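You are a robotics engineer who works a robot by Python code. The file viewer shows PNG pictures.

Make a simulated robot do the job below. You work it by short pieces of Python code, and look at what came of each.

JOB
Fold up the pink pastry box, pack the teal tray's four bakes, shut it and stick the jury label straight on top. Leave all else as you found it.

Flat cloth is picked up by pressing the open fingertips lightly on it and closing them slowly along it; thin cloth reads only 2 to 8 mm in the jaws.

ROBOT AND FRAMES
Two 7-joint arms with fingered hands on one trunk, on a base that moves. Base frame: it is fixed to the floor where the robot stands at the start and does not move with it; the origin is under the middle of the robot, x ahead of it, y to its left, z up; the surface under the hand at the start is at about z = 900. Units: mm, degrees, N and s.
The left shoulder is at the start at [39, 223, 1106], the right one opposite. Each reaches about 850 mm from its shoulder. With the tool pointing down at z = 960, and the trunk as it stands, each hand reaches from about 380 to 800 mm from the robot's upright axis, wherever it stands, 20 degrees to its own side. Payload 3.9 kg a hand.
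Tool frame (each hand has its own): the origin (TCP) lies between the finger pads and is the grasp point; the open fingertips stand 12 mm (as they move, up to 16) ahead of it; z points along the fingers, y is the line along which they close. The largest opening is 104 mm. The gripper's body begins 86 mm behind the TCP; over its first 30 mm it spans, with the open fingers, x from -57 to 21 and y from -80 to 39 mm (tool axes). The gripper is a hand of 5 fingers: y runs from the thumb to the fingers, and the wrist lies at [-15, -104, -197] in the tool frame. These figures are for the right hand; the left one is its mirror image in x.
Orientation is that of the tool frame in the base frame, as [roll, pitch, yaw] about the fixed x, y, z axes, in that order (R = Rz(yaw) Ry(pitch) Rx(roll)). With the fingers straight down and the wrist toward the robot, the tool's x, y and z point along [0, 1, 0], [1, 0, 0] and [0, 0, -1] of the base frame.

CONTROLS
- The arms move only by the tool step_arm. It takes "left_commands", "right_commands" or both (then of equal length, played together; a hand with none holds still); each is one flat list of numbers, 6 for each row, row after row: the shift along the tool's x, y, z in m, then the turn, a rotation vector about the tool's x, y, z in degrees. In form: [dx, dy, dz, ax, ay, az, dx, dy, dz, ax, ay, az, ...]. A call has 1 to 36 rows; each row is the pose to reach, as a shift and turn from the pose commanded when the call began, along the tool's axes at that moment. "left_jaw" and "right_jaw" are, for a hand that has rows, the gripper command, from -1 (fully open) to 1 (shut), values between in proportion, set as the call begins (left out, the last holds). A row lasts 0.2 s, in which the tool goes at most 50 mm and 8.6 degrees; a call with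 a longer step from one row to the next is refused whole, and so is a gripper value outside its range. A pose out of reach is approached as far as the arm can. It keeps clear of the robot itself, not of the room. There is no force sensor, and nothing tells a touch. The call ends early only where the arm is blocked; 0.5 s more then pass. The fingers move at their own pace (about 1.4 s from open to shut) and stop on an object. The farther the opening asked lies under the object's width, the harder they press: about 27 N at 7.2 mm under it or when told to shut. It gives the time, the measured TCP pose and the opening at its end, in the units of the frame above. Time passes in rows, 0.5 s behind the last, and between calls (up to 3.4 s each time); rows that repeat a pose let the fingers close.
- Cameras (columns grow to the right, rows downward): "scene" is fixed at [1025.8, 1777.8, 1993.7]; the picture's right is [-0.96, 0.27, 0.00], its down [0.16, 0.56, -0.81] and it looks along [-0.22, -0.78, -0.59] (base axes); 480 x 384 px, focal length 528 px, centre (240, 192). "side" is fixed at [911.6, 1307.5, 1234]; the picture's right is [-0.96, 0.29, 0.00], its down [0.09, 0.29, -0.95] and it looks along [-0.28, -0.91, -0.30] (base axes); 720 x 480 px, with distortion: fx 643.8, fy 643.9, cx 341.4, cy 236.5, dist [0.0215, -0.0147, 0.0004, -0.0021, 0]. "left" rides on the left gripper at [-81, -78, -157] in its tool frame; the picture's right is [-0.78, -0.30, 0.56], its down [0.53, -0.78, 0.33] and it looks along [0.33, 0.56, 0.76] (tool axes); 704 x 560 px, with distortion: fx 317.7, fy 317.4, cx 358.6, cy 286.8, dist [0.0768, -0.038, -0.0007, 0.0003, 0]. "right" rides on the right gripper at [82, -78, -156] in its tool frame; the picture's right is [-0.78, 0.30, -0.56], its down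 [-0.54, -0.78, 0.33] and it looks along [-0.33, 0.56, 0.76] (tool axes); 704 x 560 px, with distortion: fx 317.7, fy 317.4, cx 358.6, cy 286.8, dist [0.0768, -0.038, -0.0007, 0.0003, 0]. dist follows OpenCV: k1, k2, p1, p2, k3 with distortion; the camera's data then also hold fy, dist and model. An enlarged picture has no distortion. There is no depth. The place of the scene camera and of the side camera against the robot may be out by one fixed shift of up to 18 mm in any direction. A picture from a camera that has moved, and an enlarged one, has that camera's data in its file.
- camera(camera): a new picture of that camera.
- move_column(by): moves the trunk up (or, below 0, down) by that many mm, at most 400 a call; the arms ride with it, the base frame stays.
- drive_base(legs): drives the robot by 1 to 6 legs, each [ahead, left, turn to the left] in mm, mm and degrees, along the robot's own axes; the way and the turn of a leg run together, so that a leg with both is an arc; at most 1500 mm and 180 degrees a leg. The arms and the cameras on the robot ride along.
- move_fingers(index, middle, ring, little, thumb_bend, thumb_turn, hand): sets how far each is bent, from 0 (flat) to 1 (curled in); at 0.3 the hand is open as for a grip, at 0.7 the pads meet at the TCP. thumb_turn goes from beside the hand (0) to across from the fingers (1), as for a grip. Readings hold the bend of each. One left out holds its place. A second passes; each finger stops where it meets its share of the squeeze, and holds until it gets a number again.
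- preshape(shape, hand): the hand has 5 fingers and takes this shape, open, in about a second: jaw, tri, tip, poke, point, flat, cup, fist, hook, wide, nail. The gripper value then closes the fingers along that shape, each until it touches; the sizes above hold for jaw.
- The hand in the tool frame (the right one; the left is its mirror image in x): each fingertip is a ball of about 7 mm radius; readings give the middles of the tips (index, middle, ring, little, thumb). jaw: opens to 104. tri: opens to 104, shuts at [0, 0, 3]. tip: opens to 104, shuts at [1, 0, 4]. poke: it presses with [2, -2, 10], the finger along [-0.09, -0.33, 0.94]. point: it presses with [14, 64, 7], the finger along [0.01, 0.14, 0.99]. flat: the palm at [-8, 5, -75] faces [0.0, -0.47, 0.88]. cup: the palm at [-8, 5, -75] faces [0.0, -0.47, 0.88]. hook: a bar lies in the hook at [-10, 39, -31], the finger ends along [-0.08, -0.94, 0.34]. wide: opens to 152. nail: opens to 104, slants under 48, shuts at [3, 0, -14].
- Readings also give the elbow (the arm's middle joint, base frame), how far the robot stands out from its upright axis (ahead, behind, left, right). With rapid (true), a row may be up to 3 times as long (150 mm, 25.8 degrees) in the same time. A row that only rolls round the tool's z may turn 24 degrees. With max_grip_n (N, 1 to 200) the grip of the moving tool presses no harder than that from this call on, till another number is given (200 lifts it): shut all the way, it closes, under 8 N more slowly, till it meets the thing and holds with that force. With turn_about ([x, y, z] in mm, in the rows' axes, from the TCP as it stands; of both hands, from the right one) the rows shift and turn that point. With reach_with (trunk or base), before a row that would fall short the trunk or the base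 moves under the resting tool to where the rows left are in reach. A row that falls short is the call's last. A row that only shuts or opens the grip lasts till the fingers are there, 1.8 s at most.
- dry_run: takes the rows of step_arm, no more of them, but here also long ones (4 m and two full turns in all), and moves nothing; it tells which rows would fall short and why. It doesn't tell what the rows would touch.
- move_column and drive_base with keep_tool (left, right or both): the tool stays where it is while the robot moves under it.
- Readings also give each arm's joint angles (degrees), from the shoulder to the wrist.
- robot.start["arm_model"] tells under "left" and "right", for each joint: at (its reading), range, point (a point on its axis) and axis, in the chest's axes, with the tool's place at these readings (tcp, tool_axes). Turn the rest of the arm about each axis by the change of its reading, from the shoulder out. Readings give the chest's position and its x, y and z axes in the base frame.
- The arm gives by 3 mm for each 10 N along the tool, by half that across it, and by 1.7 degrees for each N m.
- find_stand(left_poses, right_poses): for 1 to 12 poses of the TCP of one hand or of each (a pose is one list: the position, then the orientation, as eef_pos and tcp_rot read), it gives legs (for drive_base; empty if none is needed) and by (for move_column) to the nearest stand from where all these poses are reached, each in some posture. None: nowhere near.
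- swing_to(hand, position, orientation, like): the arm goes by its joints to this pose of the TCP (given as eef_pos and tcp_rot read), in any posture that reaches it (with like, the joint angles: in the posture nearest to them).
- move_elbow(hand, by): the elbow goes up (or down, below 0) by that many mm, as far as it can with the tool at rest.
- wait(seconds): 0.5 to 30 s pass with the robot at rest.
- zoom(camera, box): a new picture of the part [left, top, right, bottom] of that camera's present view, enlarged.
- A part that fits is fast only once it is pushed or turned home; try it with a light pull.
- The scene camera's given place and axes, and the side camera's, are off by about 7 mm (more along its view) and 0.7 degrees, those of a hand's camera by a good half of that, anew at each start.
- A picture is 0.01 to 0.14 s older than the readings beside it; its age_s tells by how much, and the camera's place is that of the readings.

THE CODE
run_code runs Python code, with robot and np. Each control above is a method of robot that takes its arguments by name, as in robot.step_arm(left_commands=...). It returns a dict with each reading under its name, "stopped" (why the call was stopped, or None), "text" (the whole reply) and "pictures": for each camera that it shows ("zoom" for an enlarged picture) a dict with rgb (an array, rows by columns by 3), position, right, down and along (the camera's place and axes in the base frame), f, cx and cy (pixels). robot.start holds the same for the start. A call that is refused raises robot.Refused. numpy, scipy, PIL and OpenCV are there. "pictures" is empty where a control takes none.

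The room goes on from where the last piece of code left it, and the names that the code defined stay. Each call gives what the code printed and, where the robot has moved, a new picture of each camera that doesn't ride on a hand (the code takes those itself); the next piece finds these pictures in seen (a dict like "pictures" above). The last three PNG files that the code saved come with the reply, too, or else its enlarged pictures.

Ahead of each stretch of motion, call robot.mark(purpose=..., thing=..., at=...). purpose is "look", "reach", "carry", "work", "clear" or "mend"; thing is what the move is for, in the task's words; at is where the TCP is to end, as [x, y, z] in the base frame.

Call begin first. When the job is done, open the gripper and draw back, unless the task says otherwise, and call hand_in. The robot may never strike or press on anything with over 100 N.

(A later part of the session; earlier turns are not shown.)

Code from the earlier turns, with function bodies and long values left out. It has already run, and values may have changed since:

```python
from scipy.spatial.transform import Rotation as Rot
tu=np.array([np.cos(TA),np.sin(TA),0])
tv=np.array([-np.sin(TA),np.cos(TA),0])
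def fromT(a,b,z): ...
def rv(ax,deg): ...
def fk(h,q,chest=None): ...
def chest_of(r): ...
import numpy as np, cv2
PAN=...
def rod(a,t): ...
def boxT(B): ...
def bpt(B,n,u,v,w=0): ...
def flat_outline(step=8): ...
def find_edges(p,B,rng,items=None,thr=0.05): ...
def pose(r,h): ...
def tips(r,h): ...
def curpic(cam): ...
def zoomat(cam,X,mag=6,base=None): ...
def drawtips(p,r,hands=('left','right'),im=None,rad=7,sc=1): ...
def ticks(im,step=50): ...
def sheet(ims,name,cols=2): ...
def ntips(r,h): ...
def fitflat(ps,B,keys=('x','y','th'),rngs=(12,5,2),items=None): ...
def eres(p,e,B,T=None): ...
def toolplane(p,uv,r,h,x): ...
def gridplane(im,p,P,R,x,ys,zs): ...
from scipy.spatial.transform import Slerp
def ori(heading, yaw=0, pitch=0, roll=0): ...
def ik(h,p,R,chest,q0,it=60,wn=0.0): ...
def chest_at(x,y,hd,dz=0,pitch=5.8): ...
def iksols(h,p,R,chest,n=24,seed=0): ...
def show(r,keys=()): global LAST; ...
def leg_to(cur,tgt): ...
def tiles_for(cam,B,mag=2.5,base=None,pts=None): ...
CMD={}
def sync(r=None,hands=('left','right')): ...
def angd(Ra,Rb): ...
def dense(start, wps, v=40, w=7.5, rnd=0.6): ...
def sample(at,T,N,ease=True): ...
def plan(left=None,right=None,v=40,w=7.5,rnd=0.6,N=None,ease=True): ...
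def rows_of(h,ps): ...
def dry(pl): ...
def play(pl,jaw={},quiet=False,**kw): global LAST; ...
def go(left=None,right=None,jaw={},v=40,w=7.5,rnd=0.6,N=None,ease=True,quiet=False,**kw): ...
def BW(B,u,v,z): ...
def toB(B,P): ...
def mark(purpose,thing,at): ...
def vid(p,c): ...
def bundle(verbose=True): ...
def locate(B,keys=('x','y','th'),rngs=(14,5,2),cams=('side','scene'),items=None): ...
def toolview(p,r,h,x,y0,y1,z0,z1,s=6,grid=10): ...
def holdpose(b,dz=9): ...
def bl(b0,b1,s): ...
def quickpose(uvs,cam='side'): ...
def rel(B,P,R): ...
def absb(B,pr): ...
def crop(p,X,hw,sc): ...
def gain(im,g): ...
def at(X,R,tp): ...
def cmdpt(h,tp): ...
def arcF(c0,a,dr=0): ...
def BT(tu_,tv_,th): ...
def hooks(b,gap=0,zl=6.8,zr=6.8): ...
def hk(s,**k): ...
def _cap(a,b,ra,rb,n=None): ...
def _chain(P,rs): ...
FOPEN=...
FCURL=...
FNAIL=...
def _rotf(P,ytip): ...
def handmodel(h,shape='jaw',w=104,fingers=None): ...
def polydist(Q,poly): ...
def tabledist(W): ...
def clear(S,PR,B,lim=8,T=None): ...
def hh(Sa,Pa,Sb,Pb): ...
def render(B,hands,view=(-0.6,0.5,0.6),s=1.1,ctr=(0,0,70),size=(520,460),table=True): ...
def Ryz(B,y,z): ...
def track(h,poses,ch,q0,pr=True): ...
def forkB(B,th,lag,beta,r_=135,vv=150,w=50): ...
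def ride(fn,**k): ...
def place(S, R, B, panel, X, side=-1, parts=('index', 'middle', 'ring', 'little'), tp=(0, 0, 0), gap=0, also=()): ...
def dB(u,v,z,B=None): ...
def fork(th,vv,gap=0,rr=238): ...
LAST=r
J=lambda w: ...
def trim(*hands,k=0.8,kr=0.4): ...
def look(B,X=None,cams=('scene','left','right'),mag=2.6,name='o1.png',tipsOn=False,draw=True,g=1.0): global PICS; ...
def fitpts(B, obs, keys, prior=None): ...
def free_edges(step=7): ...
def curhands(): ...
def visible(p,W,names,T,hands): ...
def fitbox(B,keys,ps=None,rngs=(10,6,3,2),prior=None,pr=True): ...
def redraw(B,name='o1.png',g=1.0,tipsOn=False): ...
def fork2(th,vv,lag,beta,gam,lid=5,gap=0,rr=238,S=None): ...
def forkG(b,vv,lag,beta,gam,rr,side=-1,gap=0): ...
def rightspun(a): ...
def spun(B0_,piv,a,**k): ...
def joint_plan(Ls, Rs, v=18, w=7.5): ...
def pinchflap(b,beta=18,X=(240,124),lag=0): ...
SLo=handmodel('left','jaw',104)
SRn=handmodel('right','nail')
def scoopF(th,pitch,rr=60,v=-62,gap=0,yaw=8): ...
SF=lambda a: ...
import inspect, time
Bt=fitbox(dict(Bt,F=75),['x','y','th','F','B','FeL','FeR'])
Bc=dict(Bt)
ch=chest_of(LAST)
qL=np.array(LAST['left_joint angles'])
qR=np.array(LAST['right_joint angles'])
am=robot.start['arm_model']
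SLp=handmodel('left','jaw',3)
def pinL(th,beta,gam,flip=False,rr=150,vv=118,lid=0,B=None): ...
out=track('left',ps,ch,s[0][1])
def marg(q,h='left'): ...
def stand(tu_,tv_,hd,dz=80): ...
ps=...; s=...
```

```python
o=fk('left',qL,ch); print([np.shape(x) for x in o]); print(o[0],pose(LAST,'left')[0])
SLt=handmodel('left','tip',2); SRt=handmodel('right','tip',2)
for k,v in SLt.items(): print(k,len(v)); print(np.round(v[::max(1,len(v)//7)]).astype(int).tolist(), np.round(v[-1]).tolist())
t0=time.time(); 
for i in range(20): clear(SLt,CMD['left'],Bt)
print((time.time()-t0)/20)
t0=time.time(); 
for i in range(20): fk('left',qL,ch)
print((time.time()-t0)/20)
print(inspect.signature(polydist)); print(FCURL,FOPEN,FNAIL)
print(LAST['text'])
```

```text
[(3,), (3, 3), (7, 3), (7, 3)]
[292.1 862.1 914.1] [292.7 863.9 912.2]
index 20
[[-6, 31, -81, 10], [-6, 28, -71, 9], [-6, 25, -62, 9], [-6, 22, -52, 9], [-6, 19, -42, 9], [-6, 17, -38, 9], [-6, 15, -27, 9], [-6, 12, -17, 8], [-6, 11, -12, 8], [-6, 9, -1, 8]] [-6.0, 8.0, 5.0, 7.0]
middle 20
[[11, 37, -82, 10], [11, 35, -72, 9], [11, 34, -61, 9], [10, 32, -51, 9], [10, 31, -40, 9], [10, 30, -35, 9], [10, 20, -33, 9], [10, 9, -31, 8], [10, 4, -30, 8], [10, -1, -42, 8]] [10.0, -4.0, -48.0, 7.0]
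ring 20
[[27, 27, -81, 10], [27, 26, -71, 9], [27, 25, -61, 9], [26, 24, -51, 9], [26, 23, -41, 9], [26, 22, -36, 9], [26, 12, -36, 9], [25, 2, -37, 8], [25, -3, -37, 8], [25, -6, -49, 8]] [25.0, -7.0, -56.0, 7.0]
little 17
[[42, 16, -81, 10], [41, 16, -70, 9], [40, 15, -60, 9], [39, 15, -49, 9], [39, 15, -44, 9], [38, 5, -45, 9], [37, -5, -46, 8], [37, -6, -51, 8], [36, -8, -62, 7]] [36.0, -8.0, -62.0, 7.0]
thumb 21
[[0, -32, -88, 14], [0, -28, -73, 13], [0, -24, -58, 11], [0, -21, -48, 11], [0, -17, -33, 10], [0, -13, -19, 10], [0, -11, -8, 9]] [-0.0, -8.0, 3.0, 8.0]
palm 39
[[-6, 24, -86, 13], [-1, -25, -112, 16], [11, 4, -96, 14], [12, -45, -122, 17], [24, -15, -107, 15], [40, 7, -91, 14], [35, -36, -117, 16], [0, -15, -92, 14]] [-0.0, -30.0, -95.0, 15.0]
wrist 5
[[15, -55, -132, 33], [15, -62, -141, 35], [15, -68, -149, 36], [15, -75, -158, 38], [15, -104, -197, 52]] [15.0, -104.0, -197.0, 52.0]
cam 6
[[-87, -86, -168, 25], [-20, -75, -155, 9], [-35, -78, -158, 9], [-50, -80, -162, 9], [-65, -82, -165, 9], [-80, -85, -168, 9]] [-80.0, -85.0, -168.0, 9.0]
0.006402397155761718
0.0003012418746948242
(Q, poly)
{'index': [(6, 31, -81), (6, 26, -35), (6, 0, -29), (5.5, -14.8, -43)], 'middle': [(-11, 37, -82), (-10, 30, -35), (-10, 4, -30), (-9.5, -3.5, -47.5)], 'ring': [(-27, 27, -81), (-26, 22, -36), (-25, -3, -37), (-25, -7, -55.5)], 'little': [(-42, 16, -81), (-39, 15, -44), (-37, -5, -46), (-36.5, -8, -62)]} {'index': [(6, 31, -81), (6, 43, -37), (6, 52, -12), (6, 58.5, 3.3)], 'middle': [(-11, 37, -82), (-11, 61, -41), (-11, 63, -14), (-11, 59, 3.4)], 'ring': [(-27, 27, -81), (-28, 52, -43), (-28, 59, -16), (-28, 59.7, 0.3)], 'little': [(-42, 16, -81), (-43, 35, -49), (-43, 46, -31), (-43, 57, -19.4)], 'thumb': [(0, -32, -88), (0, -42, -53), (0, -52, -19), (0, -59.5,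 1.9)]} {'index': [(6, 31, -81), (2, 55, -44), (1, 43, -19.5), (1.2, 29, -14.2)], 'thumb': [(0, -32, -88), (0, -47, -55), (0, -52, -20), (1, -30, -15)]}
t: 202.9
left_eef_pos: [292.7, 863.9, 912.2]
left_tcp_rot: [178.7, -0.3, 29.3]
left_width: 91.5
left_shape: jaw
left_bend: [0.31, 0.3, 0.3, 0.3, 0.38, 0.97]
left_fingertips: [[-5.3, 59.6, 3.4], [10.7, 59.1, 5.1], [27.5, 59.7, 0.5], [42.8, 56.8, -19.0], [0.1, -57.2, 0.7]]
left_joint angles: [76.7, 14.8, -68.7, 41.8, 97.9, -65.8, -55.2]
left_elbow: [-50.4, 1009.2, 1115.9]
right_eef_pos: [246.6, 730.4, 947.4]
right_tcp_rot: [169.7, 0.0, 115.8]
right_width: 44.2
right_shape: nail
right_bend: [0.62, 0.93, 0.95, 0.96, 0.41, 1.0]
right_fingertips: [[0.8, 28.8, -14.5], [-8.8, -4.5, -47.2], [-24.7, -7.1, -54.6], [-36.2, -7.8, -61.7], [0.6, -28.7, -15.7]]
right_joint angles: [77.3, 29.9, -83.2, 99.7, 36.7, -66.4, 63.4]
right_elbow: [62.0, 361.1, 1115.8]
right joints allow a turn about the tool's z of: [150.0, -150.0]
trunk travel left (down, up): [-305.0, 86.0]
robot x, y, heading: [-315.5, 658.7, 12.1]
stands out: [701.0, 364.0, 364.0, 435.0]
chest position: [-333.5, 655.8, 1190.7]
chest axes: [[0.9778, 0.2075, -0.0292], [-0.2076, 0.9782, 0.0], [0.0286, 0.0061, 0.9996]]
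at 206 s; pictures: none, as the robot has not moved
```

```python
from scipy.sparse import lil_matrix
_PP={}
for n in PAN:
    P_=np.array(PAN[n][3],float); _PP[n]=(P_,np.roll(P_,-1,0)-P_)
def pdist2(Q,n):
    A,D=_PP[n]; d=Q[:,None,:]-A[None]; t=np.clip((d*D).sum(-1)/(D*D).sum(-1),0,1); dd=np.sqrt(((d-t[...,None]*D)**2).sum(-1)).min(1)
    y0=A[:,1][None]; y1=(A[:,1]+D[:,1])[None]; c=((y0>Q[:,1:2])!=(y1>Q[:,1:2]))&(Q[:,0:1]<A[:,0][None]+D[:,0][None]*(Q[:,1:2]-y0)/np.where(D[:,1]==0,1e-9,D[:,1])[None])
    return np.where(c.sum(1)%2==1,0,dd)
_BB={n:(_PP[n][0].min(0),_PP[n][0].max(0)) for n in PAN}
MT=np.array([np.r_[tu[:2],0],np.r_[tv[:2],0],[0,0,1]])
def sdbox(Q,lo,hi):
    d=np.maximum(np.array(lo)-Q,Q-np.array(hi)); return np.linalg.norm(np.maximum(d,0),axis=1)+np.minimum(d.max(1),0)
OBST=[((310,-385,855),(950,880,900)),((325,815,0),(375,865,860)),((885,815,0),(935,865,860)),((400,-255,900),(630,160,1170)),((385,205,900),(540,325,980))]
def wdist(W,T,skip=(),far=40):
    Q=W@MT.T; d=np.min([sdbox(Q,*o) for o in OBST],0)
    if T:
      for n,(R,t) in T.items():
        if n in skip: continue
        L=(W-t)@R; lo,hi=_BB[n]; m=(np.abs(L[:,2])<far+40)&(L[:,0]>lo[0]-far-40)&(L[:,0]<hi[0]+far+40)&(L[:,1]>lo[1]-far-40)&(L[:,1]<hi[1]+far+40)
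        if m.any(): d[m]=np.minimum(d[m],np.hypot(pdist2(L[m,:2],n),L[m,2])-1.5)
    return d
def flatS(S): return np.vstack(list(S.values()))
def armsph(Jt): return np.array([np.r_[Jt[3]+(Jt[5]-Jt[3])*s,48] for s in (0,.25,.5,.75,1)])
def topt(h,S,keys,c_,q0,want=9,wsm=0.12,other=None,tipr=22,nfev=25,qref=None,wq=0.02):
    # keys: dict(X=world point for tool point tp, tp, B, [R, wR]); q0: list of initial joints
    A=flatS(S); n=len(keys); rg=np.array(am[h]['range']); Ts=[boxT(k['B']) if k.get('B') else None for k in keys]
    def one(i,q):
        k=keys[i]; p,R,Jt,_=fk(h,q,c_); W=A[:,:3]@R.T+p; tp=np.array(k['tp'],float)
        need=np.clip((np.linalg.norm(A[:,:3]-tp,axis=1)-k.get('tipr',tipr))*0.25,-3,want)
        d=wdist(W,Ts[i])-A[:,3]; F=armsph(Jt); df=wdist(F[:,:3],Ts[i])-F[:,3]
        o=[(p+R@tp-k['X'])*1.5,np.maximum(0,need-d)*0.6,np.maximum(0,25-df)*0.3,np.maximum(0,32-np.minimum(q-rg[:,0],rg[:,1]-q))*0.35]
        ot=k.get('other',other)
        if ot is not None:
            WW=np.vstack([np.c_[W,A[:,3]][::3],F]); dd=(np.linalg.norm(WW[:,None,:3]-ot[None,:,:3],axis=2)-WW[:,3:4]-ot[None,:,3]).min(1); o.append(np.maximum(0,22-dd)*0.4)
        if 'R' in k: o.append(np.degrees(Rot.from_matrix(k['R'].T@R).as_rotvec())*k.get('wR',0.1))
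        if qref is not None: o.append((q-qref)*wq)
        return np.concatenate(o),R
    x=np.array(q0,float).copy(); lam=1e-3
    def total(x):
        rs=[one(i,x[i]) for i in range(n)]; sm=[np.r_[(x[i+1]-x[i])*wsm*0.5,(rs[i+1][1]-rs[i][1]).ravel()*40*wsm] for i in range(n-1)]
        return rs,sm,sum(r[0]@r[0] for r in rs)+sum(s@s for s in sm)
    rs,sm,c=total(x)
    for it in range(nfev):
        H=np.zeros((7*n,7*n)); g=np.zeros(7*n); dR=[]
        for i in range(n):
            cols=[one(i,x[i]+0.05*np.eye(7)[j]) for j in range(7)]; Ji=np.array([(a[0]-rs[i][0])/0.05 for a in cols]).T
            dR.append(np.vstack([np.eye(7)*wsm*0.5,np.array([(a[1]-rs[i][1]).ravel()/0.05 for a in cols]).T*40*wsm]))
            s=slice(7*i,7*i+7); H[s,s]+=Ji.T@Ji; g[s]+=Ji.T@rs[i][0]
        for i in range(n-1):
            Jj=np.hstack([-dR[i],dR[i+1]]); s=slice(7*i,7*i+14); H[s,s]+=Jj.T@Jj; g[s]+=Jj.T@sm[i]
        for _ in range(7):
            xn=x-np.linalg.solve(H+lam*np.eye(7*n),g).reshape(n,7); r2,s2,c2=total(xn)
            if c2<c: break
            lam*=5
        else: break
        dc=c-c2; x,rs,sm,c=xn,r2,s2,c2; lam/=4
        if dc<0.002*c and it>5: break
    out=[]
    for i,k in enumerate(keys):
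        R=rs[i][1]; out.append(at(k['X'],R,k['tp']))
    return out,x,c
def wsph(S,pr,step=3): A=flatS(S)[::step]; return np.c_[A[:,:3]@pr[1].T+pr[0],A[:,3]]
def report(h,S,keys,out,x,lim=6):
    for k,pr,q in zip(keys,out,x):
        B=k.get('B') or Bc; z=rv([0,0,1],-B['th'])@pr[1]
        print(k.get('n',''),'q',q.round().astype(int).tolist(),'m%.0f'%marg(q,h),'z',z[:,2].round(2).tolist(),'y',z[:,1].round(2).tolist(),clear(S,pr,B,lim))
TIPL=(-6,8,5); TIPR=(6,8,5)
def backkey(th,r,v=100,gap=0,B=None):
    b=dict(B or Bc,B=th); t=np.radians(th); X=np.array([79.4+r*np.cos(t),v,1.5+r*np.sin(t)])+(9+gap)*np.array([np.sin(t),0,-np.cos(t)])
    return dict(n=(th,r),X=BW(b,*X),tp=TIPL,B=b)
keysB=[backkey(*a) for a in [(29,125,105),(45,100,105),(58,77),(75,70),(92,68),(120,66),(150,64)]]
def Rinit(th):
    t=np.radians(th); nn=np.array([-np.sin(t),0,np.cos(t)]); vv=np.array([0,-1,0.]); g=np.radians(45)
    return Ryz(Bc,vv*np.sin(g)-nn*np.cos(g),vv*np.cos(g)+nn*np.sin(g))
RES={}
for st in [(-20,950,-25,40),(60,1100,-42,40)]:
    c_=stand(*st); t0=time.time()
    R0=Ryz(Bc,[0.3,-0.9,-0.3],[0,-0.3,0.9]) 
    for nm,Rs_ in [('palm',[Rinit(np.clip(k['B']['B'],75,130)) for k in keysB])]:
        s=iksols('left',*at(keysB[4]['X'],Rs_[4],TIPL),c_,n=10)
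        for x0 in s[:2]:
            q0=[ik('left',*at(k['X'],R,TIPL),c_,x0[1])[0] for k,R in zip(keysB,Rs_)]
            out,x,c=topt('left',SLt,keysB,c_,q0); print(st,nm,'cost %.1f'%c,time.time()-t0); report('left',SLt,keysB,out,x); RES[(st,len(RES))]=(out,x,c)
```

```text
(-20, 950, -25, 40) palm cost 9.6 5.042102336883545
(29, 125) q [72, 49, -87, 56, 10, 57, 135] m37 z [-0.69, -0.69, -0.2] y [0.64, -0.72, 0.26] {'index/lid': 0.3, 'thumb/lid': 6.0, 'index/lfL': 1.5, 'thumb/lfL': 4.6}
(45, 100) q [76, 53, -89, 67, 5, 53, 134] m38 z [-0.72, -0.62, -0.3] y [0.55, -0.78, 0.3] {'index/lid': 0.4, 'thumb/lid': 5.0, 'index/lfL': 2.5, 'thumb/lfL': 3.1}
(58, 77) q [79, 55, -92, 73, 0, 49, 133] m39 z [-0.72, -0.56, -0.41] y [0.47, -0.83, 0.32] {'index/B': 1.1, 'thumb/B': 2.1, 'index/lid': 0.4, 'thumb/lid': 4.1, 'thumb/BeL': 3.5, 'index/lfL': 5.7, 'thumb/lfL': 4.8}
(75, 70) q [83, 56, -94, 79, -6, 47, 134] m38 z [-0.7, -0.5, -0.52] y [0.38, -0.87, 0.32] {'index/B': 0.5, 'thumb/B': 0.9, 'index/lid': 1.1, 'thumb/BeL': 2.1}
(92, 68) q [88, 57, -97, 84, -13, 45, 136] m36 z [-0.66, -0.43, -0.61] y [0.29, -0.9, 0.32] {'index/B': 0.5, 'thumb/B': 0.2, 'index/lid': 2.1, 'thumb/BeL': 1.2}
(120, 66) q [93, 57, -101, 89, -20, 43, 139] m33 z [-0.64, -0.33, -0.7] y [0.18, -0.94, 0.28] {'index/B': 0.6, 'thumb/B': -1.4, 'index/lid': 3.4, 'thumb/BeL': -0.3}
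(150, 64) q [95, 54, -105, 91, -25, 43, 141] m31 z [-0.62, -0.22, -0.76] y [0.08, -0.97, 0.22] {'index/B': 0.6, 'thumb/B': -2.9, 'index/lid': 4.8, 'thumb/BeL': -1.6}
(-20, 950, -25, 40) palm cost 80.1 8.205446720123291
(29, 125) q [41, 20, 9, 55, -78, 82, -144] m28 z [-0.66, -0.66, 0.35] y [0.53, -0.75, -0.41] {'index/lid': 0.6, 'thumb/lid': -1.2, 'index/lfL': 2.6, 'thumb/lfL': -6.1}
(45, 100) q [41, 22, 3, 61, -75, 85, -143] m29 z [-0.77, -0.58, 0.27] y [0.46, -0.8, -0.39] {'index/lid': 0.6, 'thumb/lid': -0.3, 'index/lfL': 2.7, 'thumb/lfL': -6.8}
(58, 77) q [44, 27, -7, 63, -76, 87, -143] m28 z [-0.86, -0.49, 0.11] y [0.4, -0.8, -0.44] {'index/B': 1.2, 'thumb/B': -6.6, 'index/lid': 0.6, 'thumb/lid': -4.1, 'thumb/BeL': -3.0, 'thumb/lfL': -6.4}
(75, 70) q [45, 31, -14, 70, -75, 85, -142] m30 z [-0.9, -0.44, -0.03] y [0.41, -0.8, -0.45] {'index/B': 0.6, 'thumb/B': -6.4, 'index/lid': 1.4, 'thumb/lid': -2.7, 'thumb/BeL': -4.6, 'thumb/lfL': -2.6}
(92, 68) q [47, 35, -20, 77, -76, 84, -141] m31 z [-0.91, -0.38, -0.19] y [0.42, -0.79, -0.44] {'index/B': 0.6, 'thumb/B': -5.4, 'index/lid': 2.3, 'thumb/lid': -2.1, 'thumb/BeL': -4.0, 'thumb/lfL': -2.2}
(120, 66) q [48, 44, -32, 89, -75, 73, -140] m32 z [-0.87, -0.36, -0.34] y [0.48, -0.78, -0.4] {'index/B': 0.6, 'thumb/B': -3.8, 'index/lid': 3.6, 'thumb/lid': -1.1, 'thumb/BeL': -2.8, 'thumb/lfL': -1.1}
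(150, 64) q [54, 58, -55, 103, -71, 45, -140] m32 z [-0.77, -0.46, -0.44] y [0.61, -0.75, -0.26] {'index/B': 0.5, 'thumb/B': -3.8, 'index/lid': 5.0, 'thumb/lid': -1.3, 'thumb/BeL': -2.4, 'thumb/lfL': -0.9}
(60, 1100, -42, 40) palm cost 15.0 5.483316898345947
(29, 125) q [51, 67, -73, 97, 62, 28, 77] m47 z [-0.57, -0.81, -0.13] y [0.75, -0.58, 0.33] {'index/lid': 0.3, 'thumb/lid': 5.3, 'index/lfL': 1.2, 'thumb/lfL': 4.7}
(45, 100) q [54, 69, -74, 105, 65, 20, 69] m39 z [-0.59, -0.77, -0.25] y [0.68, -0.64, 0.36] {'index/lid': 0.4, 'thumb/lid': 3.3, 'index/lfL': 2.0, 'thumb/lfL': 2.1}
(58, 77) q [57, 70, -73, 111, 72, 7, 58] m33 z [-0.59, -0.7, -0.41] y [0.61, -0.72, 0.33] {'index/B': 1.1, 'thumb/B': 0.0, 'index/lid': 0.4, 'thumb/lid': 3.2, 'thumb/BeL': 1.0, 'index/lfL': 4.6, 'thumb/lfL': 2.9}
(75, 70) q [62, 70, -72, 114, 82, -8, 46] m30 z [-0.6, -0.58, -0.56] y [0.52, -0.81, 0.28] {'index/B': 0.5, 'thumb/B': -1.7, 'index/lid': 1.1, 'thumb/lid': 5.6, 'thumb/BeL': -0.2, 'thumb/lfL': 4.7}
(92, 68) q [66, 67, -70, 113, 92, -23, 37] m31 z [-0.62, -0.42, -0.66] y [0.41, -0.89, 0.19] {'index/B': 0.5, 'thumb/B': -1.9, 'index/lid': 2.1, 'thumb/lid': 5.5, 'thumb/BeL': -1.0, 'thumb/lfL': 5.9}
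(120, 66) q [69, 63, -70, 113, 94, -33, 35] m31 z [-0.65, -0.28, -0.71] y [0.3, -0.95, 0.09] {'index/B': 0.6, 'thumb/B': -1.9, 'index/lid': 3.4, 'thumb/lid': 5.7, 'thumb/BeL': -1.3}
(150, 64) q [69, 59, -71, 112, 93, -37, 36] m32 z [-0.66, -0.18, -0.72] y [0.24, -0.97, 0.03] {'index/B': 0.5, 'thumb/B': -2.1, 'index/lid': 4.9, 'thumb/BeL': -1.5}
(60, 1100, -42, 40) palm cost 26.4 8.054441213607788
(29, 125) q [20, 32, 2, 90, -79, 54, -143] m29 z [-0.76, -0.65, 0.04] y [0.63, -0.75, -0.23] {'index/lid': 0.5, 'thumb/lid': 0.7, 'index/lfL': 2.6, 'thumb/lfL': -3.0}
(45, 100) q [21, 38, -3, 100, -86, 52, -142] m30 z [-0.78, -0.6, -0.19] y [0.63, -0.77, -0.1] {'index/lid': 0.5, 'thumb/lid': 1.1, 'index/lfL': 2.6, 'thumb/lfL': -3.3}
(58, 77) q [24, 43, -11, 105, -93, 50, -141] m31 z [-0.75, -0.53, -0.39] y [0.59, -0.81, -0.02] {'index/B': 1.1, 'thumb/B': -3.2, 'index/lid': 0.5, 'thumb/lid': -0.9, 'thumb/BeL': -1.8, 'thumb/lfL': -1.2}
(75, 70) q [30, 46, -16, 108, -94, 53, -141] m31 z [-0.75, -0.45, -0.5] y [0.51, -0.86, 0.0] {'index/B': 0.6, 'thumb/B': -3.3, 'index/lid': 1.2, 'thumb/lid': 2.6, 'thumb/BeL': -2.3, 'thumb/lfL': 2.5}
(92, 68) q [34, 47, -20, 108, -94, 57, -141] m31 z [-0.75, -0.36, -0.55] y [0.44, -0.9, -0.02] {'index/B': 0.6, 'thumb/B': -3.2, 'index/lid': 2.2, 'thumb/lid': 3.1, 'thumb/BeL': -2.4, 'thumb/lfL': 4.0}
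(120, 66) q [37, 45, -24, 109, -93, 59, -140] m32 z [-0.79, -0.27, -0.55] y [0.37, -0.93, -0.07] {'index/B': 0.6, 'thumb/B': -2.9, 'index/lid': 3.5, 'thumb/lid': 3.5, 'thumb/BeL': -2.3, 'thumb/lfL': 4.5}
(150, 64) q [36, 44, -28, 110, -95, 59, -137] m34 z [-0.81, -0.23, -0.54] y [0.35, -0.93, -0.12] {'index/B': 0.5, 'thumb/B': -2.5, 'index/lid': 4.9, 'thumb/lid': 4.0, 'thumb/BeL': -2.0, 'thumb/lfL': 4.9}
at 206 s; pictures: none, as the robot has not moved
```

```python
SLk={k:v.copy() for k,v in SLt.items()}; SLk['thumb']=SLt['thumb'][:8]
def earkey(n,a,B,r=44,s=55,gap=0,tp=TIPL):
    b=dict(B); b[n]=a; su=1 if n[0]=='B' else -1; sv=1 if n[2]=='L' else -1
    return dict(n=(n,a),X=bpt(b,n,su*(79.4+r),sv*(120+s),-(9+gap)),tp=tp,B=b)
Be=dict(Bc,B=78,F=79,FeL=0,FeR=0)
kE1=[earkey('BeL',a,Be) for a in (0,45,90,120,148)]
kE2=[earkey('FeL',a,dict(Be,BeL=82)) for a in (0,45,90,120,148)]
def rollpose(h,Fb,pitch,w,B,u0=0):
    sg=1 if h=='left' else -1
    R=ori(B['th'],-90*sg,pitch); return at(BW(B,u0,sg*Fb[0],Fb[1]),R,(sg*11,w/2+7,4))
ROLL=[((250,-18),62,70),((228,40),62,70),((185,95),62,70),((135,110),60,70),((92,112),60,68),((66,86),28,62),((72,46),2,48),((106,26),0,10)]
for st in [(-20,950,-25,40),(-20,950,-25,-20),(20,1020,-32,0),(60,1100,-42,0)]:
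    c_=stand(*st); print('=====',st)
    qs=np.array([88,57,-97,84,-13,45,136.])
    out,x,c=topt('left',SLk,keysB,c_,[ik('left',*pr,c_,qs)[0] for pr in RES[((-20,950,-25,40),0)][0]]); print('back %.1f'%c,[q.round().astype(int).tolist() for q in x[[0,3,6]]])
    Rb=out[3][1]; Rd=ori(Bc['th'],-85,15)
    out1,x1,c=topt('left',SLk,kE1+kE2,c_,[ik('left',*at(k['X'],Rb if i<2 else Rd,TIPL),c_,x[3])[0] for i,k in enumerate(kE1+kE2)]); print('ears %.1f'%c); report('left',SLk,kE1+kE2,out1,x1)
    ps=[rollpose('left',*a,Bc) for a in ROLL]
    for s in iksols('left',*ps[0],c_,n=8)[:2]:
        al=track('left',ps,c_,s[1],pr=False); print('roll',[(o[0].round().astype(int).tolist(),round(o[1])) for o in [al[i] for i in (0,4,7)]])
```

```text
===== (-20, 950, -25, 40)
back 2.3 [[73, 49, -88, 55, 8, 58, 138], [80, 56, -94, 77, 1, 49, 139], [81, 58, -99, 90, -3, 41, 139]]
ears 157.6
('BeL', 0) q [90, 75, -99, 106, -30, 26, 117] m38 z [-0.15, -0.49, -0.86] y [0.07, -0.87, 0.48] {'index/BeL': -1.4}
('BeL', 45) q [91, 77, -101, 114, -34, 20, 116] m30 z [-0.11, -0.51, -0.85] y [-0.02, -0.86, 0.52] {'index/BeL': 0.1}
('BeL', 90) q [95, 71, -104, 117, -43, 15, 120] m27 z [-0.04, -0.53, -0.85] y [-0.14, -0.84, 0.53] {'index/BeL': 0.1}
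('BeL', 120) q [90, 68, -102, 117, -45, 4, 119] m27 z [0.03, -0.6, -0.8] y [-0.12, -0.8, 0.59] {'index/BeL': 0.2}
('BeL', 148) q [74, 65, -96, 122, -49, -26, 109] m22 z [0.31, -0.72, -0.63] y [-0.01, -0.66, 0.75] {'index/BeL': 0.3}
('FeL', 0) q [75, 71, -91, 118, -19, 37, 113] m26 z [-0.62, -0.35, -0.7] y [-0.1, -0.85, 0.52] {'index/FeL': -8.8}
('FeL', 45) q [86, 71, -95, 117, -30, 37, 108] m27 z [-0.36, -0.4, -0.85] y [-0.36, -0.78, 0.52] {'index/FeL': -3.3, 'middle/FeL': 5.1}
('FeL', 90) q [98, 63, -104, 112, -37, 34, 122] m32 z [-0.3, -0.32, -0.9] y [-0.34, -0.85, 0.41] {'index/FeL': 0.0}
('FeL', 120) q [103, 57, -109, 111, -42, 30, 131] m33 z [-0.27, -0.28, -0.92] y [-0.32, -0.88, 0.36] {'index/FeL': 0.1}
('FeL', 148) q [105, 52, -111, 111, -45, 27, 137] m33 z [-0.26, -0.26, -0.93] y [-0.32, -0.89, 0.34] {'index/FeL': 0.1}
roll [([-1, -8, 47, 109, -80, 98, 100], 0), ([13, -16, 25, 126, -106, 84, 123], 0), ([38, 12, -13, 121, -136, 110, 169], 0)]
roll [([-16, 72, -28, 110, -153, -49, -161], 0), ([22, 62, -38, 126, -151, -7, -152], 0), ([89, 52, -85, 121, -106, 56, -161], 0)]
===== (-20, 950, -25, -20)
back 2.0 [[80, 53, -91, 62, 10, 55, 140], [86, 58, -95, 81, 3, 48, 140], [88, 60, -99, 94, -1, 42, 139]]
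ears 90.4
('BeL', 0) q [108, 74, -111, 103, -23, 35, 112] m36 z [-0.16, -0.5, -0.85] y [-0.07, -0.85, 0.52] {'index/BeL': -1.6}
('BeL', 45) q [110, 76, -111, 113, -27, 29, 110] m31 z [-0.1, -0.53, -0.84] y [-0.18, -0.82, 0.54] {'index/BeL': 0.1}
('BeL', 90) q [111, 70, -111, 114, -29, 24, 108] m30 z [-0.04, -0.54, -0.84] y [-0.3, -0.79, 0.53] {'index/BeL': 0.1}
('BeL', 120) q [109, 67, -112, 116, -29, 14, 104] m28 z [0.04, -0.6, -0.8] y [-0.3, -0.77, 0.56] {'index/BeL': 0.2}
('BeL', 148) q [109, 65, -115, 121, -29, -6, 93] m23 z [0.28, -0.66, -0.7] y [-0.32, -0.75, 0.58] {'index/BeL': 0.4}
('FeL', 0) q [117, 64, -112, 124, -35, 44, 100] m20 z [-0.12, -0.37, -0.92] y [-0.81, -0.49, 0.31] {'index/FeL': -3.4, 'middle/FeL': 6.0}
('FeL', 45) q [114, 61, -108, 114, -34, 53, 102] m30 z [-0.14, -0.3, -0.94] y [-0.8, -0.52, 0.28] {'index/FeL': -0.5}
('FeL', 90) q [114, 56, -106, 109, -38, 50, 105] m35 z [-0.06, -0.32, -0.95] y [-0.78, -0.57, 0.24] {'index/FeL': 0.1}
('FeL', 120) q [114, 52, -106, 108, -41, 46, 109] m36 z [-0.02, -0.33, -0.94] y [-0.78, -0.59, 0.22] {'index/FeL': 0.0}
('FeL', 148) q [113, 48, -106, 108, -42, 44, 111] m36 z [-0.02, -0.33, -0.94] y [-0.78, -0.58, 0.22] {'index/FeL': 0.0}
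roll [([0, -6, 46, 119, -78, 95, 112], 0), ([18, -9, 20, 131, -108, 81, 138], 0), ([43, 15, -11, 118, -129, 108, 166], 0)]
roll [([87, 88, -136, 119, 48, 54, 5], 0), ([101, 72, -118, 131, 95, 27, -19], 0), ([142, 39, -140, 120, 105, -25, 15], 0)]
===== (20, 1020, -32, 0)
back 1.7 [[74, 60, -86, 78, 8, 42, 139], [83, 63, -94, 94, 4, 33, 140], [86, 63, -101, 105, 0, 26, 140]]
ears 564.3
('BeL', 0) q [83, 78, -101, 107, 11, 28, 140] m32 z [-0.75, -0.61, -0.26] y [0.62, -0.79, 0.05] {'index/BeL': 0.6}
('BeL', 45) q [80, 77, -99, 113, 12, 25, 140] m31 z [-0.79, -0.58, -0.21] y [0.58, -0.81, 0.03] {'index/BeL': 0.4}
('BeL', 90) q [76, 73, -93, 117, 16, 14, 140] m27 z [-0.77, -0.61, -0.18] y [0.63, -0.78, -0.02] {'index/BeL': 0.1}
('BeL', 120) q [70, 70, -79, 129, 37, -22, 144] m15 z [-0.58, -0.79, -0.18] y [0.78, -0.48, -0.4] {'middle/B': 4.0, 'index/BeL': 0.1, 'middle/BeL': 2.3}
('BeL', 148) q [84, 50, -101, 79, 8, 55, 144] m28 z [-0.95, -0.25, -0.17] y [0.22, -0.96, 0.14] {'index/B': -8.6, 'middle/B': -9.5, 'ring/B': 1.5, 'thumb/B': -0.5, 'index/lid': 2.4, 'index/BeL': -9.0, 'thumb/BeL': -0.5}
('FeL', 0) q [88, 62, -106, 115, -6, 40, 140] m29 z [-0.93, -0.04, -0.36] y [-0.04, -0.98, 0.19] {'index/FeL': -7.5}
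('FeL', 45) q [102, 64, -114, 114, -12, 37, 141] m30 z [-0.82, -0.12, -0.56] y [-0.02, -0.97, 0.23] {'index/FeL': -8.3}
('FeL', 90) q [116, 55, -115, 115, -39, 34, 139] m29 z [-0.32, -0.15, -0.94] y [-0.44, -0.85, 0.29] {'index/FeL': -0.9}
('FeL', 120) q [109, 56, -112, 115, -36, 24, 135] m29 z [-0.37, -0.29, -0.88] y [-0.33, -0.84, 0.42] {'index/FeL': 0.1}
('FeL', 148) q [106, 53, -111, 117, -35, 15, 134] m27 z [-0.38, -0.37, -0.84] y [-0.28, -0.83, 0.49] {'index/FeL': 0.2}
roll [([-14, -15, 41, 127, 100, -85, -78], 0), ([8, -12, 12, 137, 62, -70, -45], 0), ([49, 20, -27, 125, 50, -107, 12], 0)]
roll [([-13, -15, 41, 127, 100, -86, -78], 0), ([8, -13, 12, 137, 62, -71, -45], 0), ([49, 20, -27, 125, 50, -107, 12], 0)]
===== (60, 1100, -42, 0)
back 1.7 [[72, 68, -84, 90, 11, 31, 137], [84, 68, -96, 104, 8, 22, 139], [89, 64, -104, 112, 6, 13, 140]]
ears 929.1
('BeL', 0) q [89, 78, -111, 110, 21, 30, 135] m34 z [-0.87, -0.46, -0.15] y [0.47, -0.88, -0.02] {'index/BeL': 0.6}
('BeL', 45) q [90, 76, -113, 115, 27, 26, 130] m29 z [-0.89, -0.43, -0.14] y [0.43, -0.9, -0.01] {'index/BeL': 0.4}
('BeL', 90) q [94, 73, -110, 123, 47, 4, 114] m21 z [-0.82, -0.51, -0.26] y [0.55, -0.83, -0.09] {'middle/B': 5.5, 'index/BeL': 0.1, 'middle/BeL': 3.9}
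('BeL', 120) q [118, 56, -115, 129, 47, -37, 64] m15 z [-0.02, -0.32, -0.95] y [-0.01, -0.95, 0.32] {'index/BeL': 0.1}
('BeL', 148) q [96, 62, -117, 108, 58, 19, 98] m30 z [-0.82, -0.51, -0.25] y [0.5, -0.86, 0.11] {'index/B': -10.1, 'middle/B': -8.5, 'ring/B': -5.6, 'little/B': 5.8, 'thumb/B': 2.0, 'index/lid': -1.7, 'index/BeL': -9.6, 'middle/BeL': -3.3, 'ring/BeL': -0.9, 'thumb/BeL': 2.0}
('FeL', 0) q [106, 53, -106, 124, 116, -42, 62] m20 z [-0.84, 0.18, -0.51] y [0.14, -0.84, -0.52] {'index/FeL': -8.1}
('FeL', 45) q [122, 43, -112, 117, 114, -58, 64] m27 z [-0.57, 0.32, -0.76] y [0.26, -0.8, -0.54] {'index/FeL': -8.9}
('FeL', 90) q [128, 40, -115, 123, 90, -52, 72] m21 z [-0.28, 0.12, -0.95] y [0.29, -0.93, -0.21] {'index/FeL': -6.4}
('FeL', 120) q [125, 36, -114, 114, 99, -50, 64] m30 z [-0.36, 0.16, -0.92] y [0.26, -0.93, -0.27] {'index/FeL': -0.9}
('FeL', 148) q [124, 32, -114, 111, 99, -48, 64] m33 z [-0.38, 0.15, -0.91] y [0.24, -0.94, -0.25] {'index/FeL': 0.2}
roll [([-31, -16, 26, 134, 101, -64, -89], 0), ([3, 9, -9, 141, 37, -42, -17], 0), ([49, 15, -29, 125, 39, -112, 20], 0)]
roll [([-29, -18, 28, 134, 100, -67, -88], 0), ([3, 7, -8, 141, 38, -43, -19], 0), ([52, 21, -34, 125, 44, -107, 26], 0)]
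at 206 s; pictures: none, as the robot has not moved
```

```python
for st in [(-100,880,-15,20),(-70,850,-15,20),(-60,800,-20,20),(-120,950,-20,20)]:
    c_=stand(*st); print('=====',st)
    qs=np.array([88,57,-97,84,-13,45,136.])
    out,x,c=topt('left',SLk,keysB,c_,[ik('left',*pr,c_,qs)[0] for pr in RES[((-20,950,-25,40),0)][0]]); print('back %.1f'%c,[q.round().astype(int).tolist() for q in x[[0,3,6]]])
    Rd=ori(Bc['th'],-80,15)
    for kk in (kE1,kE2):
        s=iksols('left',*at(kk[2]['X'],Rd,TIPL),c_,n=8); s=[a for a in s if a[1][1]>15 and a[1][2]<-20]
        for a in s[:1]:
            out1,x1,c=topt('left',SLk,kk,c_,[ik('left',*at(k['X'],Rd,TIPL),c_,a[1])[0] for k in kk]); print('ears %.1f'%c,[q.round().astype(int).tolist() for q in x1[[0,2,4]]])
    ps=[rollpose('left',*a,Bc) for a in ROLL]
    for s in [a for a in iksols('left',*ps[4],c_,n=12) if a[1][1]>15 and a[1][2]<-20][:2]:
        al=track('left',ps[4::-1],c_,s[1],pr=False)[::-1]+track('left',ps[4:],c_,s[1],pr=False)[1:]; print('roll',[(o[0].round().astype(int).tolist(),round(o[1])) for o in [al[i] for i in (0,4,7)]])
```

```text
===== (-100, 880, -15, 20)
back 1003.1 [[54, 48, -57, 91, -7, -22, 140], [82, 36, -91, 41, -1, 69, 136], [85, 39, -96, 56, -10, 68, 137]]
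ears 5.2 [[53, 50, -32, 89, 94, -59, -20], [53, 48, -35, 104, 82, -56, -16], [56, 41, -39, 102, 67, -53, -19]]
ears 1.9 [[62, 49, -44, 113, 101, -80, -49], [65, 44, -45, 103, 95, -75, -49], [66, 39, -49, 102, 92, -69, -44]]
roll [([6, 57, -19, 90, -12, 57, 64], 0), ([39, 54, -41, 105, -25, 26, 89], 0), ([112, 45, -112, 101, -72, 41, 166], 0)]
roll [([61, 72, -100, 90, -147, -62, -149], 0), ([76, 63, -91, 105, -143, -29, -142], 0), ([129, 36, -137, 113, -95, 20, -159], 0)]
===== (-70, 850, -15, 20)
back 4.4 [[77, 37, -95, 33, 20, 68, 136], [81, 42, -93, 50, 2, 71, 140], [82, 48, -96, 67, -5, 65, 138]]
ears 6.2 [[46, 57, -28, 97, 95, -56, -16], [43, 50, -23, 112, 80, -62, -15], [48, 41, -29, 109, 67, -63, -22]]
ears 1.2 [[60, 55, -45, 113, 117, -83, -79], [65, 47, -45, 100, 112, -83, -81], [66, 40, -47, 99, 108, -80, -78]]
roll [([59, 77, -102, 93, 33, 66, 29], 0), ([74, 70, -91, 112, 36, 30, 37], 0), ([134, 40, -142, 109, -49, 24, 153], 0)]
roll [([52, 78, -93, 93, -150, -65, -150], 0), ([68, 70, -83, 112, -149, -29, -139], 0), ([134, 47, -138, 117, -89, 26, -168], 0)]
===== (-60, 800, -20, 20)
back 3.9 [[76, 47, -95, 34, 17, 77, 138], [82, 57, -95, 58, 2, 73, 140], [83, 63, -99, 76, -4, 66, 138]]
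ears 7.3 [[86, 84, -87, 99, -44, 38, 137], [90, 82, -88, 113, -59, 36, 140], [92, 75, -90, 113, -74, 29, 140]]
roll [([11, 86, -58, 90, -149, -75, -151], 0), ([26, 84, -44, 115, -153, -36, -135], 0), ([130, 62, -132, 128, -100, 36, -164], 0)]
roll [([-2, 85, -43, 90, -151, -74, -149], 0), ([15, 82, -31, 115, -157, -35, -131], 0), ([132, 62, -135, 128, -100, 35, -163], 0)]
===== (-120, 950, -20, 20)
back 6.2 [[70, 31, -79, 33, 24, 53, 124], [77, 33, -84, 39, 3, 65, 133], [79, 36, -90, 52, -3, 65, 134]]
ears 5.5 [[55, 47, -34, 85, 95, -56, -25], [56, 43, -37, 100, 78, -57, -17], [61, 36, -42, 95, 64, -57, -20]]
ears 1.5 [[63, 44, -45, 112, 90, -78, -35], [68, 41, -48, 101, 88, -71, -39], [69, 35, -51, 98, 85, -66, -36]]
roll [([5, 51, -15, 93, -18, 49, 67], 0), ([42, 50, -43, 103, -31, 19, 93], 0), ([126, 32, -135, 95, -50, 27, 159], 0)]
roll [([53, 71, -90, 93, -144, -54, -153], 0), ([70, 59, -82, 103, -140, -21, -147], 0), ([127, 40, -131, 103, -87, 29, -165], 0)]
at 206 s; pictures: none, as the robot has not moved
```

```python
ST=(-90,900,-17); c_=stand(*ST,20)
SRk={k:v.copy() for k,v in SRt.items()}; SRk['thumb']=SRt['thumb'][:8]
outB,xB,c=topt('left',SLk,keysB,c_,[ik('left',*pr,c_,qs)[0] for pr in RES[((-20,950,-25,40),0)][0]]); print(c); report('left',SLk,keysB,outB,xB)
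kS=[dict(n='stop',X=BW(Bc,-90,100,7.5),tp=TIPR,B=dict(Bc,B=152,F=79),other=wsph(SLk,outB[-1]))]
R0=ori(Bc['th'],10,45); s=iksols('right',*at(kS[0]['X'],R0,TIPR),c_,n=10); print([a[1].round().astype(int).tolist() for a in s[:5]])
outS,xS,c=topt('right',SRk,kS,c_,[ik('right',*at(kS[0]['X'],R0,TIPR),c_,qR)[0]],want=14); print(c); report('right',SRk,kS,outS,xS,lim=20)
im=render(dict(Bc,B=150),[(SLk,outB[-1]),(SRk,outS[0])],view=(-0.3,0.9,0.3)); print(type(im))
im2=render(dict(Bc,B=29),[(SLk,outB[0]),(SRk,outS[0])],view=(0.2,0.9,0.3))
sheet([np.asarray(im),np.asarray(im2)],'o1.png',2)
```

```text
4.841562316780554
(29, 125) q [74, 34, -88, 33, 18, 61, 135] m31 z [-0.51, -0.85, -0.1] y [0.8, -0.51, 0.31] {'index/lid': 0.3, 'index/lfL': 1.2}
(45, 100) q [77, 36, -89, 37, 11, 66, 137] m35 z [-0.63, -0.76, -0.16] y [0.69, -0.65, 0.32] {'index/lid': 0.4, 'index/lfL': 2.5}
(58, 77) q [78, 36, -90, 40, 6, 68, 138] m34 z [-0.7, -0.67, -0.23] y [0.6, -0.74, 0.31] {'index/B': 1.1, 'index/lid': 0.5, 'index/lfL': 5.8}
(75, 70) q [81, 38, -91, 45, 2, 68, 140] m32 z [-0.74, -0.6, -0.3] y [0.52, -0.8, 0.3] {'index/B': 0.5, 'index/lid': 1.2}
(92, 68) q [83, 39, -93, 50, -1, 67, 140] m32 z [-0.76, -0.54, -0.35] y [0.46, -0.84, 0.29] {'index/B': 0.6, 'index/lid': 2.2}
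(120, 66) q [83, 41, -94, 57, -3, 66, 140] m32 z [-0.79, -0.48, -0.37] y [0.4, -0.87, 0.27] {'index/B': 0.6, 'index/lid': 3.5}
(150, 64) q [82, 42, -95, 62, -4, 64, 139] m33 z [-0.81, -0.44, -0.39] y [0.36, -0.9, 0.25] {'index/B': 0.5, 'index/lid': 4.9}
[[9, 5, -30, 128, 16, -46, -7], [17, 16, -39, 128, 7, -43, 14], [77, 36, -105, 128, -25, -56, 97], [2, -12, -19, 128, 24, -53, -31], [0, -17, -17, 128, 25, -55, -37]]
2.0465908868874854
stop q [65, 44, -85, 116, -64, 0, 71] m28 z [0.9, 0.15, -0.41] y [0.02, 0.92, 0.39] {'index/base': 3.7, 'index/F': 0.7, 'middle/F': 18.8, 'ring/F': 11.9, 'little/F': 11.4, 'palm/tuck': 18.9, 'index/FeL': 13.2, 'index/OL': 16.8, 'index/table': 0.4, 'thumb/table': 13.2}
<class 'numpy.ndarray'>
at 206 s; pictures: o1.png
```

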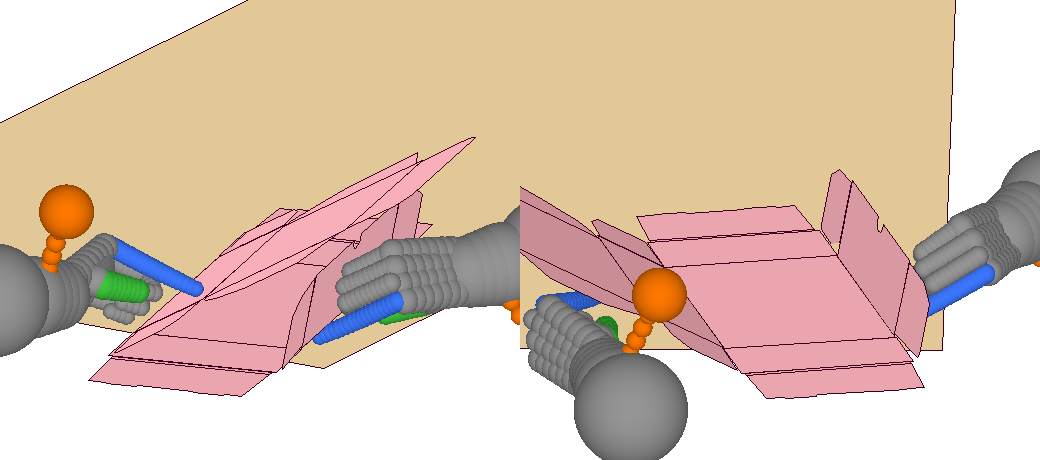

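```python
def baseM(b): return np.array([b[0],b[1],0.]),rv([0,0,1],b[2])
def predrive(pr,cur,tgt):
    (p0,R0),(p1,R1)=baseM(cur),baseM(tgt); D=R0@R1.T; return p0+D@(pr[0]-p1),D@pr[1]
cur=LAST['robot x, y, heading']; c=fromT(ST[0],ST[1],0); tgt=[c[0],c[1],ST[2]+13]
def slerpR(R0,R1,s): return Slerp([0,1],Rot.from_matrix([R0,R1]))(s).as_matrix()
stgL=(BW(Bc,170,290,130),outB[0][1]); stgR=(BW(Bc,-165,70,90),outS[0][1])
pL=predrive(stgL,cur,tgt); pR=predrive(stgR,cur,tgt)
print(toB(Bc,pL[0]),toB(Bc,pR[0]),angd(pL[1],CMD['left'][1]),angd(pR[1],CMD['right'][1]))
sync()
l0,r0=CMD['left'],CMD['right']
wl=[(l0[0]+dB(0,0,70),l0[1]),(l0[0]+dB(0,70,130),slerpR(l0[1],pL[1],0.25)),pL]
wr=[(r0[0]+dB(-9,0,50),r0[1]),(r0[0]+dB(-70,10,70),slerpR(r0[1],pR[1],0.2)),pR]
pl=plan(left=wl,right=wr,v=35); print(dry(pl))
for h,S in (('left',SLo),('right',SRn)):
    print(h,len(pl[h]),[clear(S,p,Bt,5) for p in pl[h]])
    track(h,pl[h][::3],chest_of(LAST),np.array(LAST[h+'_joint angles']))
print(min(hh(SLo,a,SRn,b)[0] for a,b in zip(pl['left'],pl['right'])))
```

```text
[ 29.2 308.6 130. ] [-231.7    4.3   90. ] 96.9044039468234 101.62479954744288
DRY every row is in reach
left fingertips at the last pose, as now bent (base frame): [[222.0, 1125.0, 1048.0], [228.0, 1127.0, 1032.0], [232.0, 1133.0, 1017.0], [229.0, 1154.0, 1004.0], [114.0, 1110.0, 1008.0]]
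right fingertips at the last pose, as now bent (base frame): [[43.0, 744.0, 1006.0], [50.0, 698.0, 1015.0], [57.0, 691.0, 1030.0], [60.0, 685.0, 1042.0], [78.0, 703.0, 984.0]]
{'stopped': None, 'text': 'every row is in reach\nleft fingertips at the last pose, as now bent (base frame): [[222.0, 1125.0, 1048.0], [228.0, 1127.0, 1032.0], [232.0, 1133.0, 1017.0], [229.0, 1154.0, 1004.0], [114.0, 1110.0, 1008.0]]\nright fingertips at the last pose, as now bent (base frame): [[43.0, 744.0, 1006.0], [50.0, 698.0, 1015.0], [57.0, 691.0, 1030.0], [60.0, 685.0, 1042.0], [78.0, 703.0, 984.0]]', 'every row is in reach': '', 'left fingertips at the last pose, as now bent (base frame)': [[222.0, 1125.0, 1048.0], [228.0, 1127.0, 1032.0], [232.0, 1133.0, 1017.0], [229.0, 1154.0, 1004.0], [114.0, 1110.0, 1008.0]], 'right fingertips at the last pose, as now bent (base frame)': [[43.0, 744.0, 1006.0], [50.0, 698.0, 1015.0], [57.0, 691.0, 1030.0], [60.0, 685.0, 1042.0], [78.0, 703.0, 984.0]], 'pictures': {}}
left 17 [{}, {}, {}, {}, {}, {}, {}, {}, {}, {}, {}, {}, {}, {}, {}, {}, {}]
[78, 15, -69, 42, 98, -67, -55] err 0.0 margin 38 elb [ 180.  995. 1119.] wr [ 462.  884. 1118.]
[82, 21, -64, 46, 103, -73, -48] err 0.0 margin 42 elb [ 177. 1027. 1146.] wr [ 461.  929. 1185.]
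[78, 31, -56, 48, 115, -75, -42] err 0.0 margin 40 elb [ 153. 1081. 1131.] wr [ 449. 1036. 1180.]
[68, 38, -47, 47, 127, -75, -38] err 0.0 margin 37 elb [ 120. 1120. 1098.] wr [ 422. 1129. 1122.]
[58, 43, -39, 46, 140, -75, -33] err 0.0 margin 24 elb [  84. 1147. 1069.] wr [ 382. 1203. 1062.]
[48, 48, -32, 46, 152, -72, -26] err 0.0 margin 12 elb [  46. 1166. 1044.] wr [ 334. 1253. 1008.]
right 17 [{}, {}, {}, {}, {}, {}, {}, {}, {}, {}, {}, {}, {}, {}, {}, {}, {}]
[78, 30, -83, 100, 38, -67, 63] err 0.0 margin 44 elb [ 142.  337. 1124.] wr [ 271.  611. 1134.]
[81, 37, -82, 116, 35, -68, 61] err 0.0 margin 28 elb [ 123.  300. 1143.] wr [ 211.  589. 1167.]
[78, 45, -86, 128, 20, -56, 54] err 0.0 margin 16 elb [  92.  266. 1132.] wr [ 158.  561. 1137.]
[72, 51, -89, 131, 3, -39, 47] err 0.0 margin 13 elb [  64.  243. 1116.] wr [ 137.  537. 1098.]
[66, 55, -89, 130, -14, -19, 42] err 0.0 margin 14 elb [  39.  229. 1102.] wr [ 134.  514. 1066.]
[58, 56, -82, 126, -28, 1, 36] err 0.0 margin 18 elb [  21.  225. 1080.] wr [ 144.  500. 1043.]
66.3
at 209 s; pictures: scene, side
```

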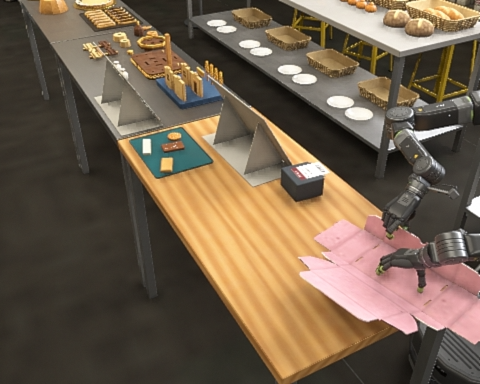

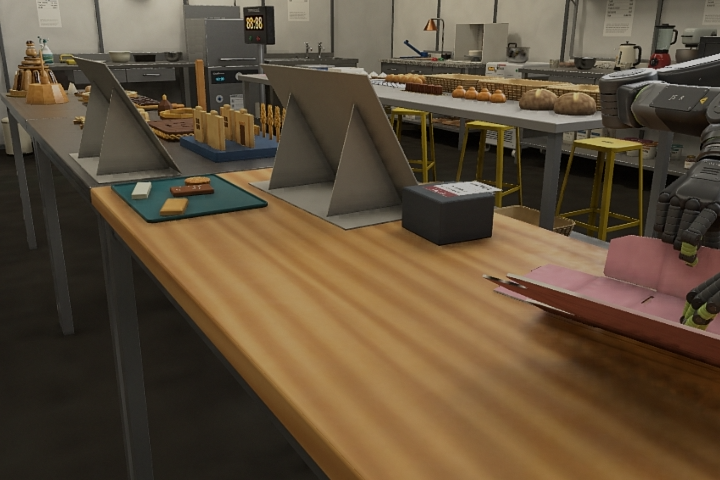

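```python
c_=stand(*ST,80)
o2,x2,c=topt('left',SLk,keysB,c_,[ik('left',*pr,c_,np.array([55,45,-35,50,140,-70,-30.]))[0] for pr in outB],nfev=40); print(c); report('left',SLk,keysB,o2,x2)
im=render(dict(Bc,B=150),[(SLk,o2[-1]),(SRk,outS[0])],view=(-0.3,0.9,0.3))
im2=render(dict(Bc,B=29),[(SLk,o2[0]),(SRk,outS[0])],view=(0.2,0.9,0.3))
sheet([np.asarray(im),np.asarray(im2)],'o1.png',2)
```

```text
5.980832259981158
(29, 125) q [51, 20, -12, 33, 132, -61, -35] m31 z [-0.38, -0.92, -0.02] y [0.88, -0.37, 0.31] {'index/lid': 0.3, 'index/lfL': 1.2}
(45, 100) q [51, 23, -17, 38, 132, -67, -33] m32 z [-0.52, -0.85, -0.07] y [0.78, -0.51, 0.35] {'index/lid': 0.4, 'index/lfL': 2.4}
(58, 77) q [52, 24, -22, 39, 132, -71, -32] m32 z [-0.62, -0.78, -0.13] y [0.7, -0.62, 0.36] {'index/B': 1.1, 'index/lid': 0.5, 'index/lfL': 5.3}
(75, 70) q [53, 25, -27, 41, 132, -74, -32] m32 z [-0.69, -0.7, -0.2] y [0.61, -0.7, 0.36] {'index/B': 0.6, 'index/lid': 1.2}
(92, 68) q [54, 27, -31, 43, 132, -76, -32] m32 z [-0.74, -0.63, -0.26] y [0.53, -0.77, 0.36] {'index/B': 0.6, 'index/lid': 2.2}
(120, 66) q [54, 28, -34, 47, 132, -79, -32] m32 z [-0.79, -0.53, -0.31] y [0.42, -0.83, 0.36] {'index/B': 0.6, 'index/lid': 3.5}
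(150, 64) q [53, 27, -36, 49, 129, -81, -35] m34 z [-0.81, -0.45, -0.37] y [0.33, -0.88, 0.35] {'index/B': 0.6, 'index/lid': 4.9}
at 209 s; pictures: o1.png
```

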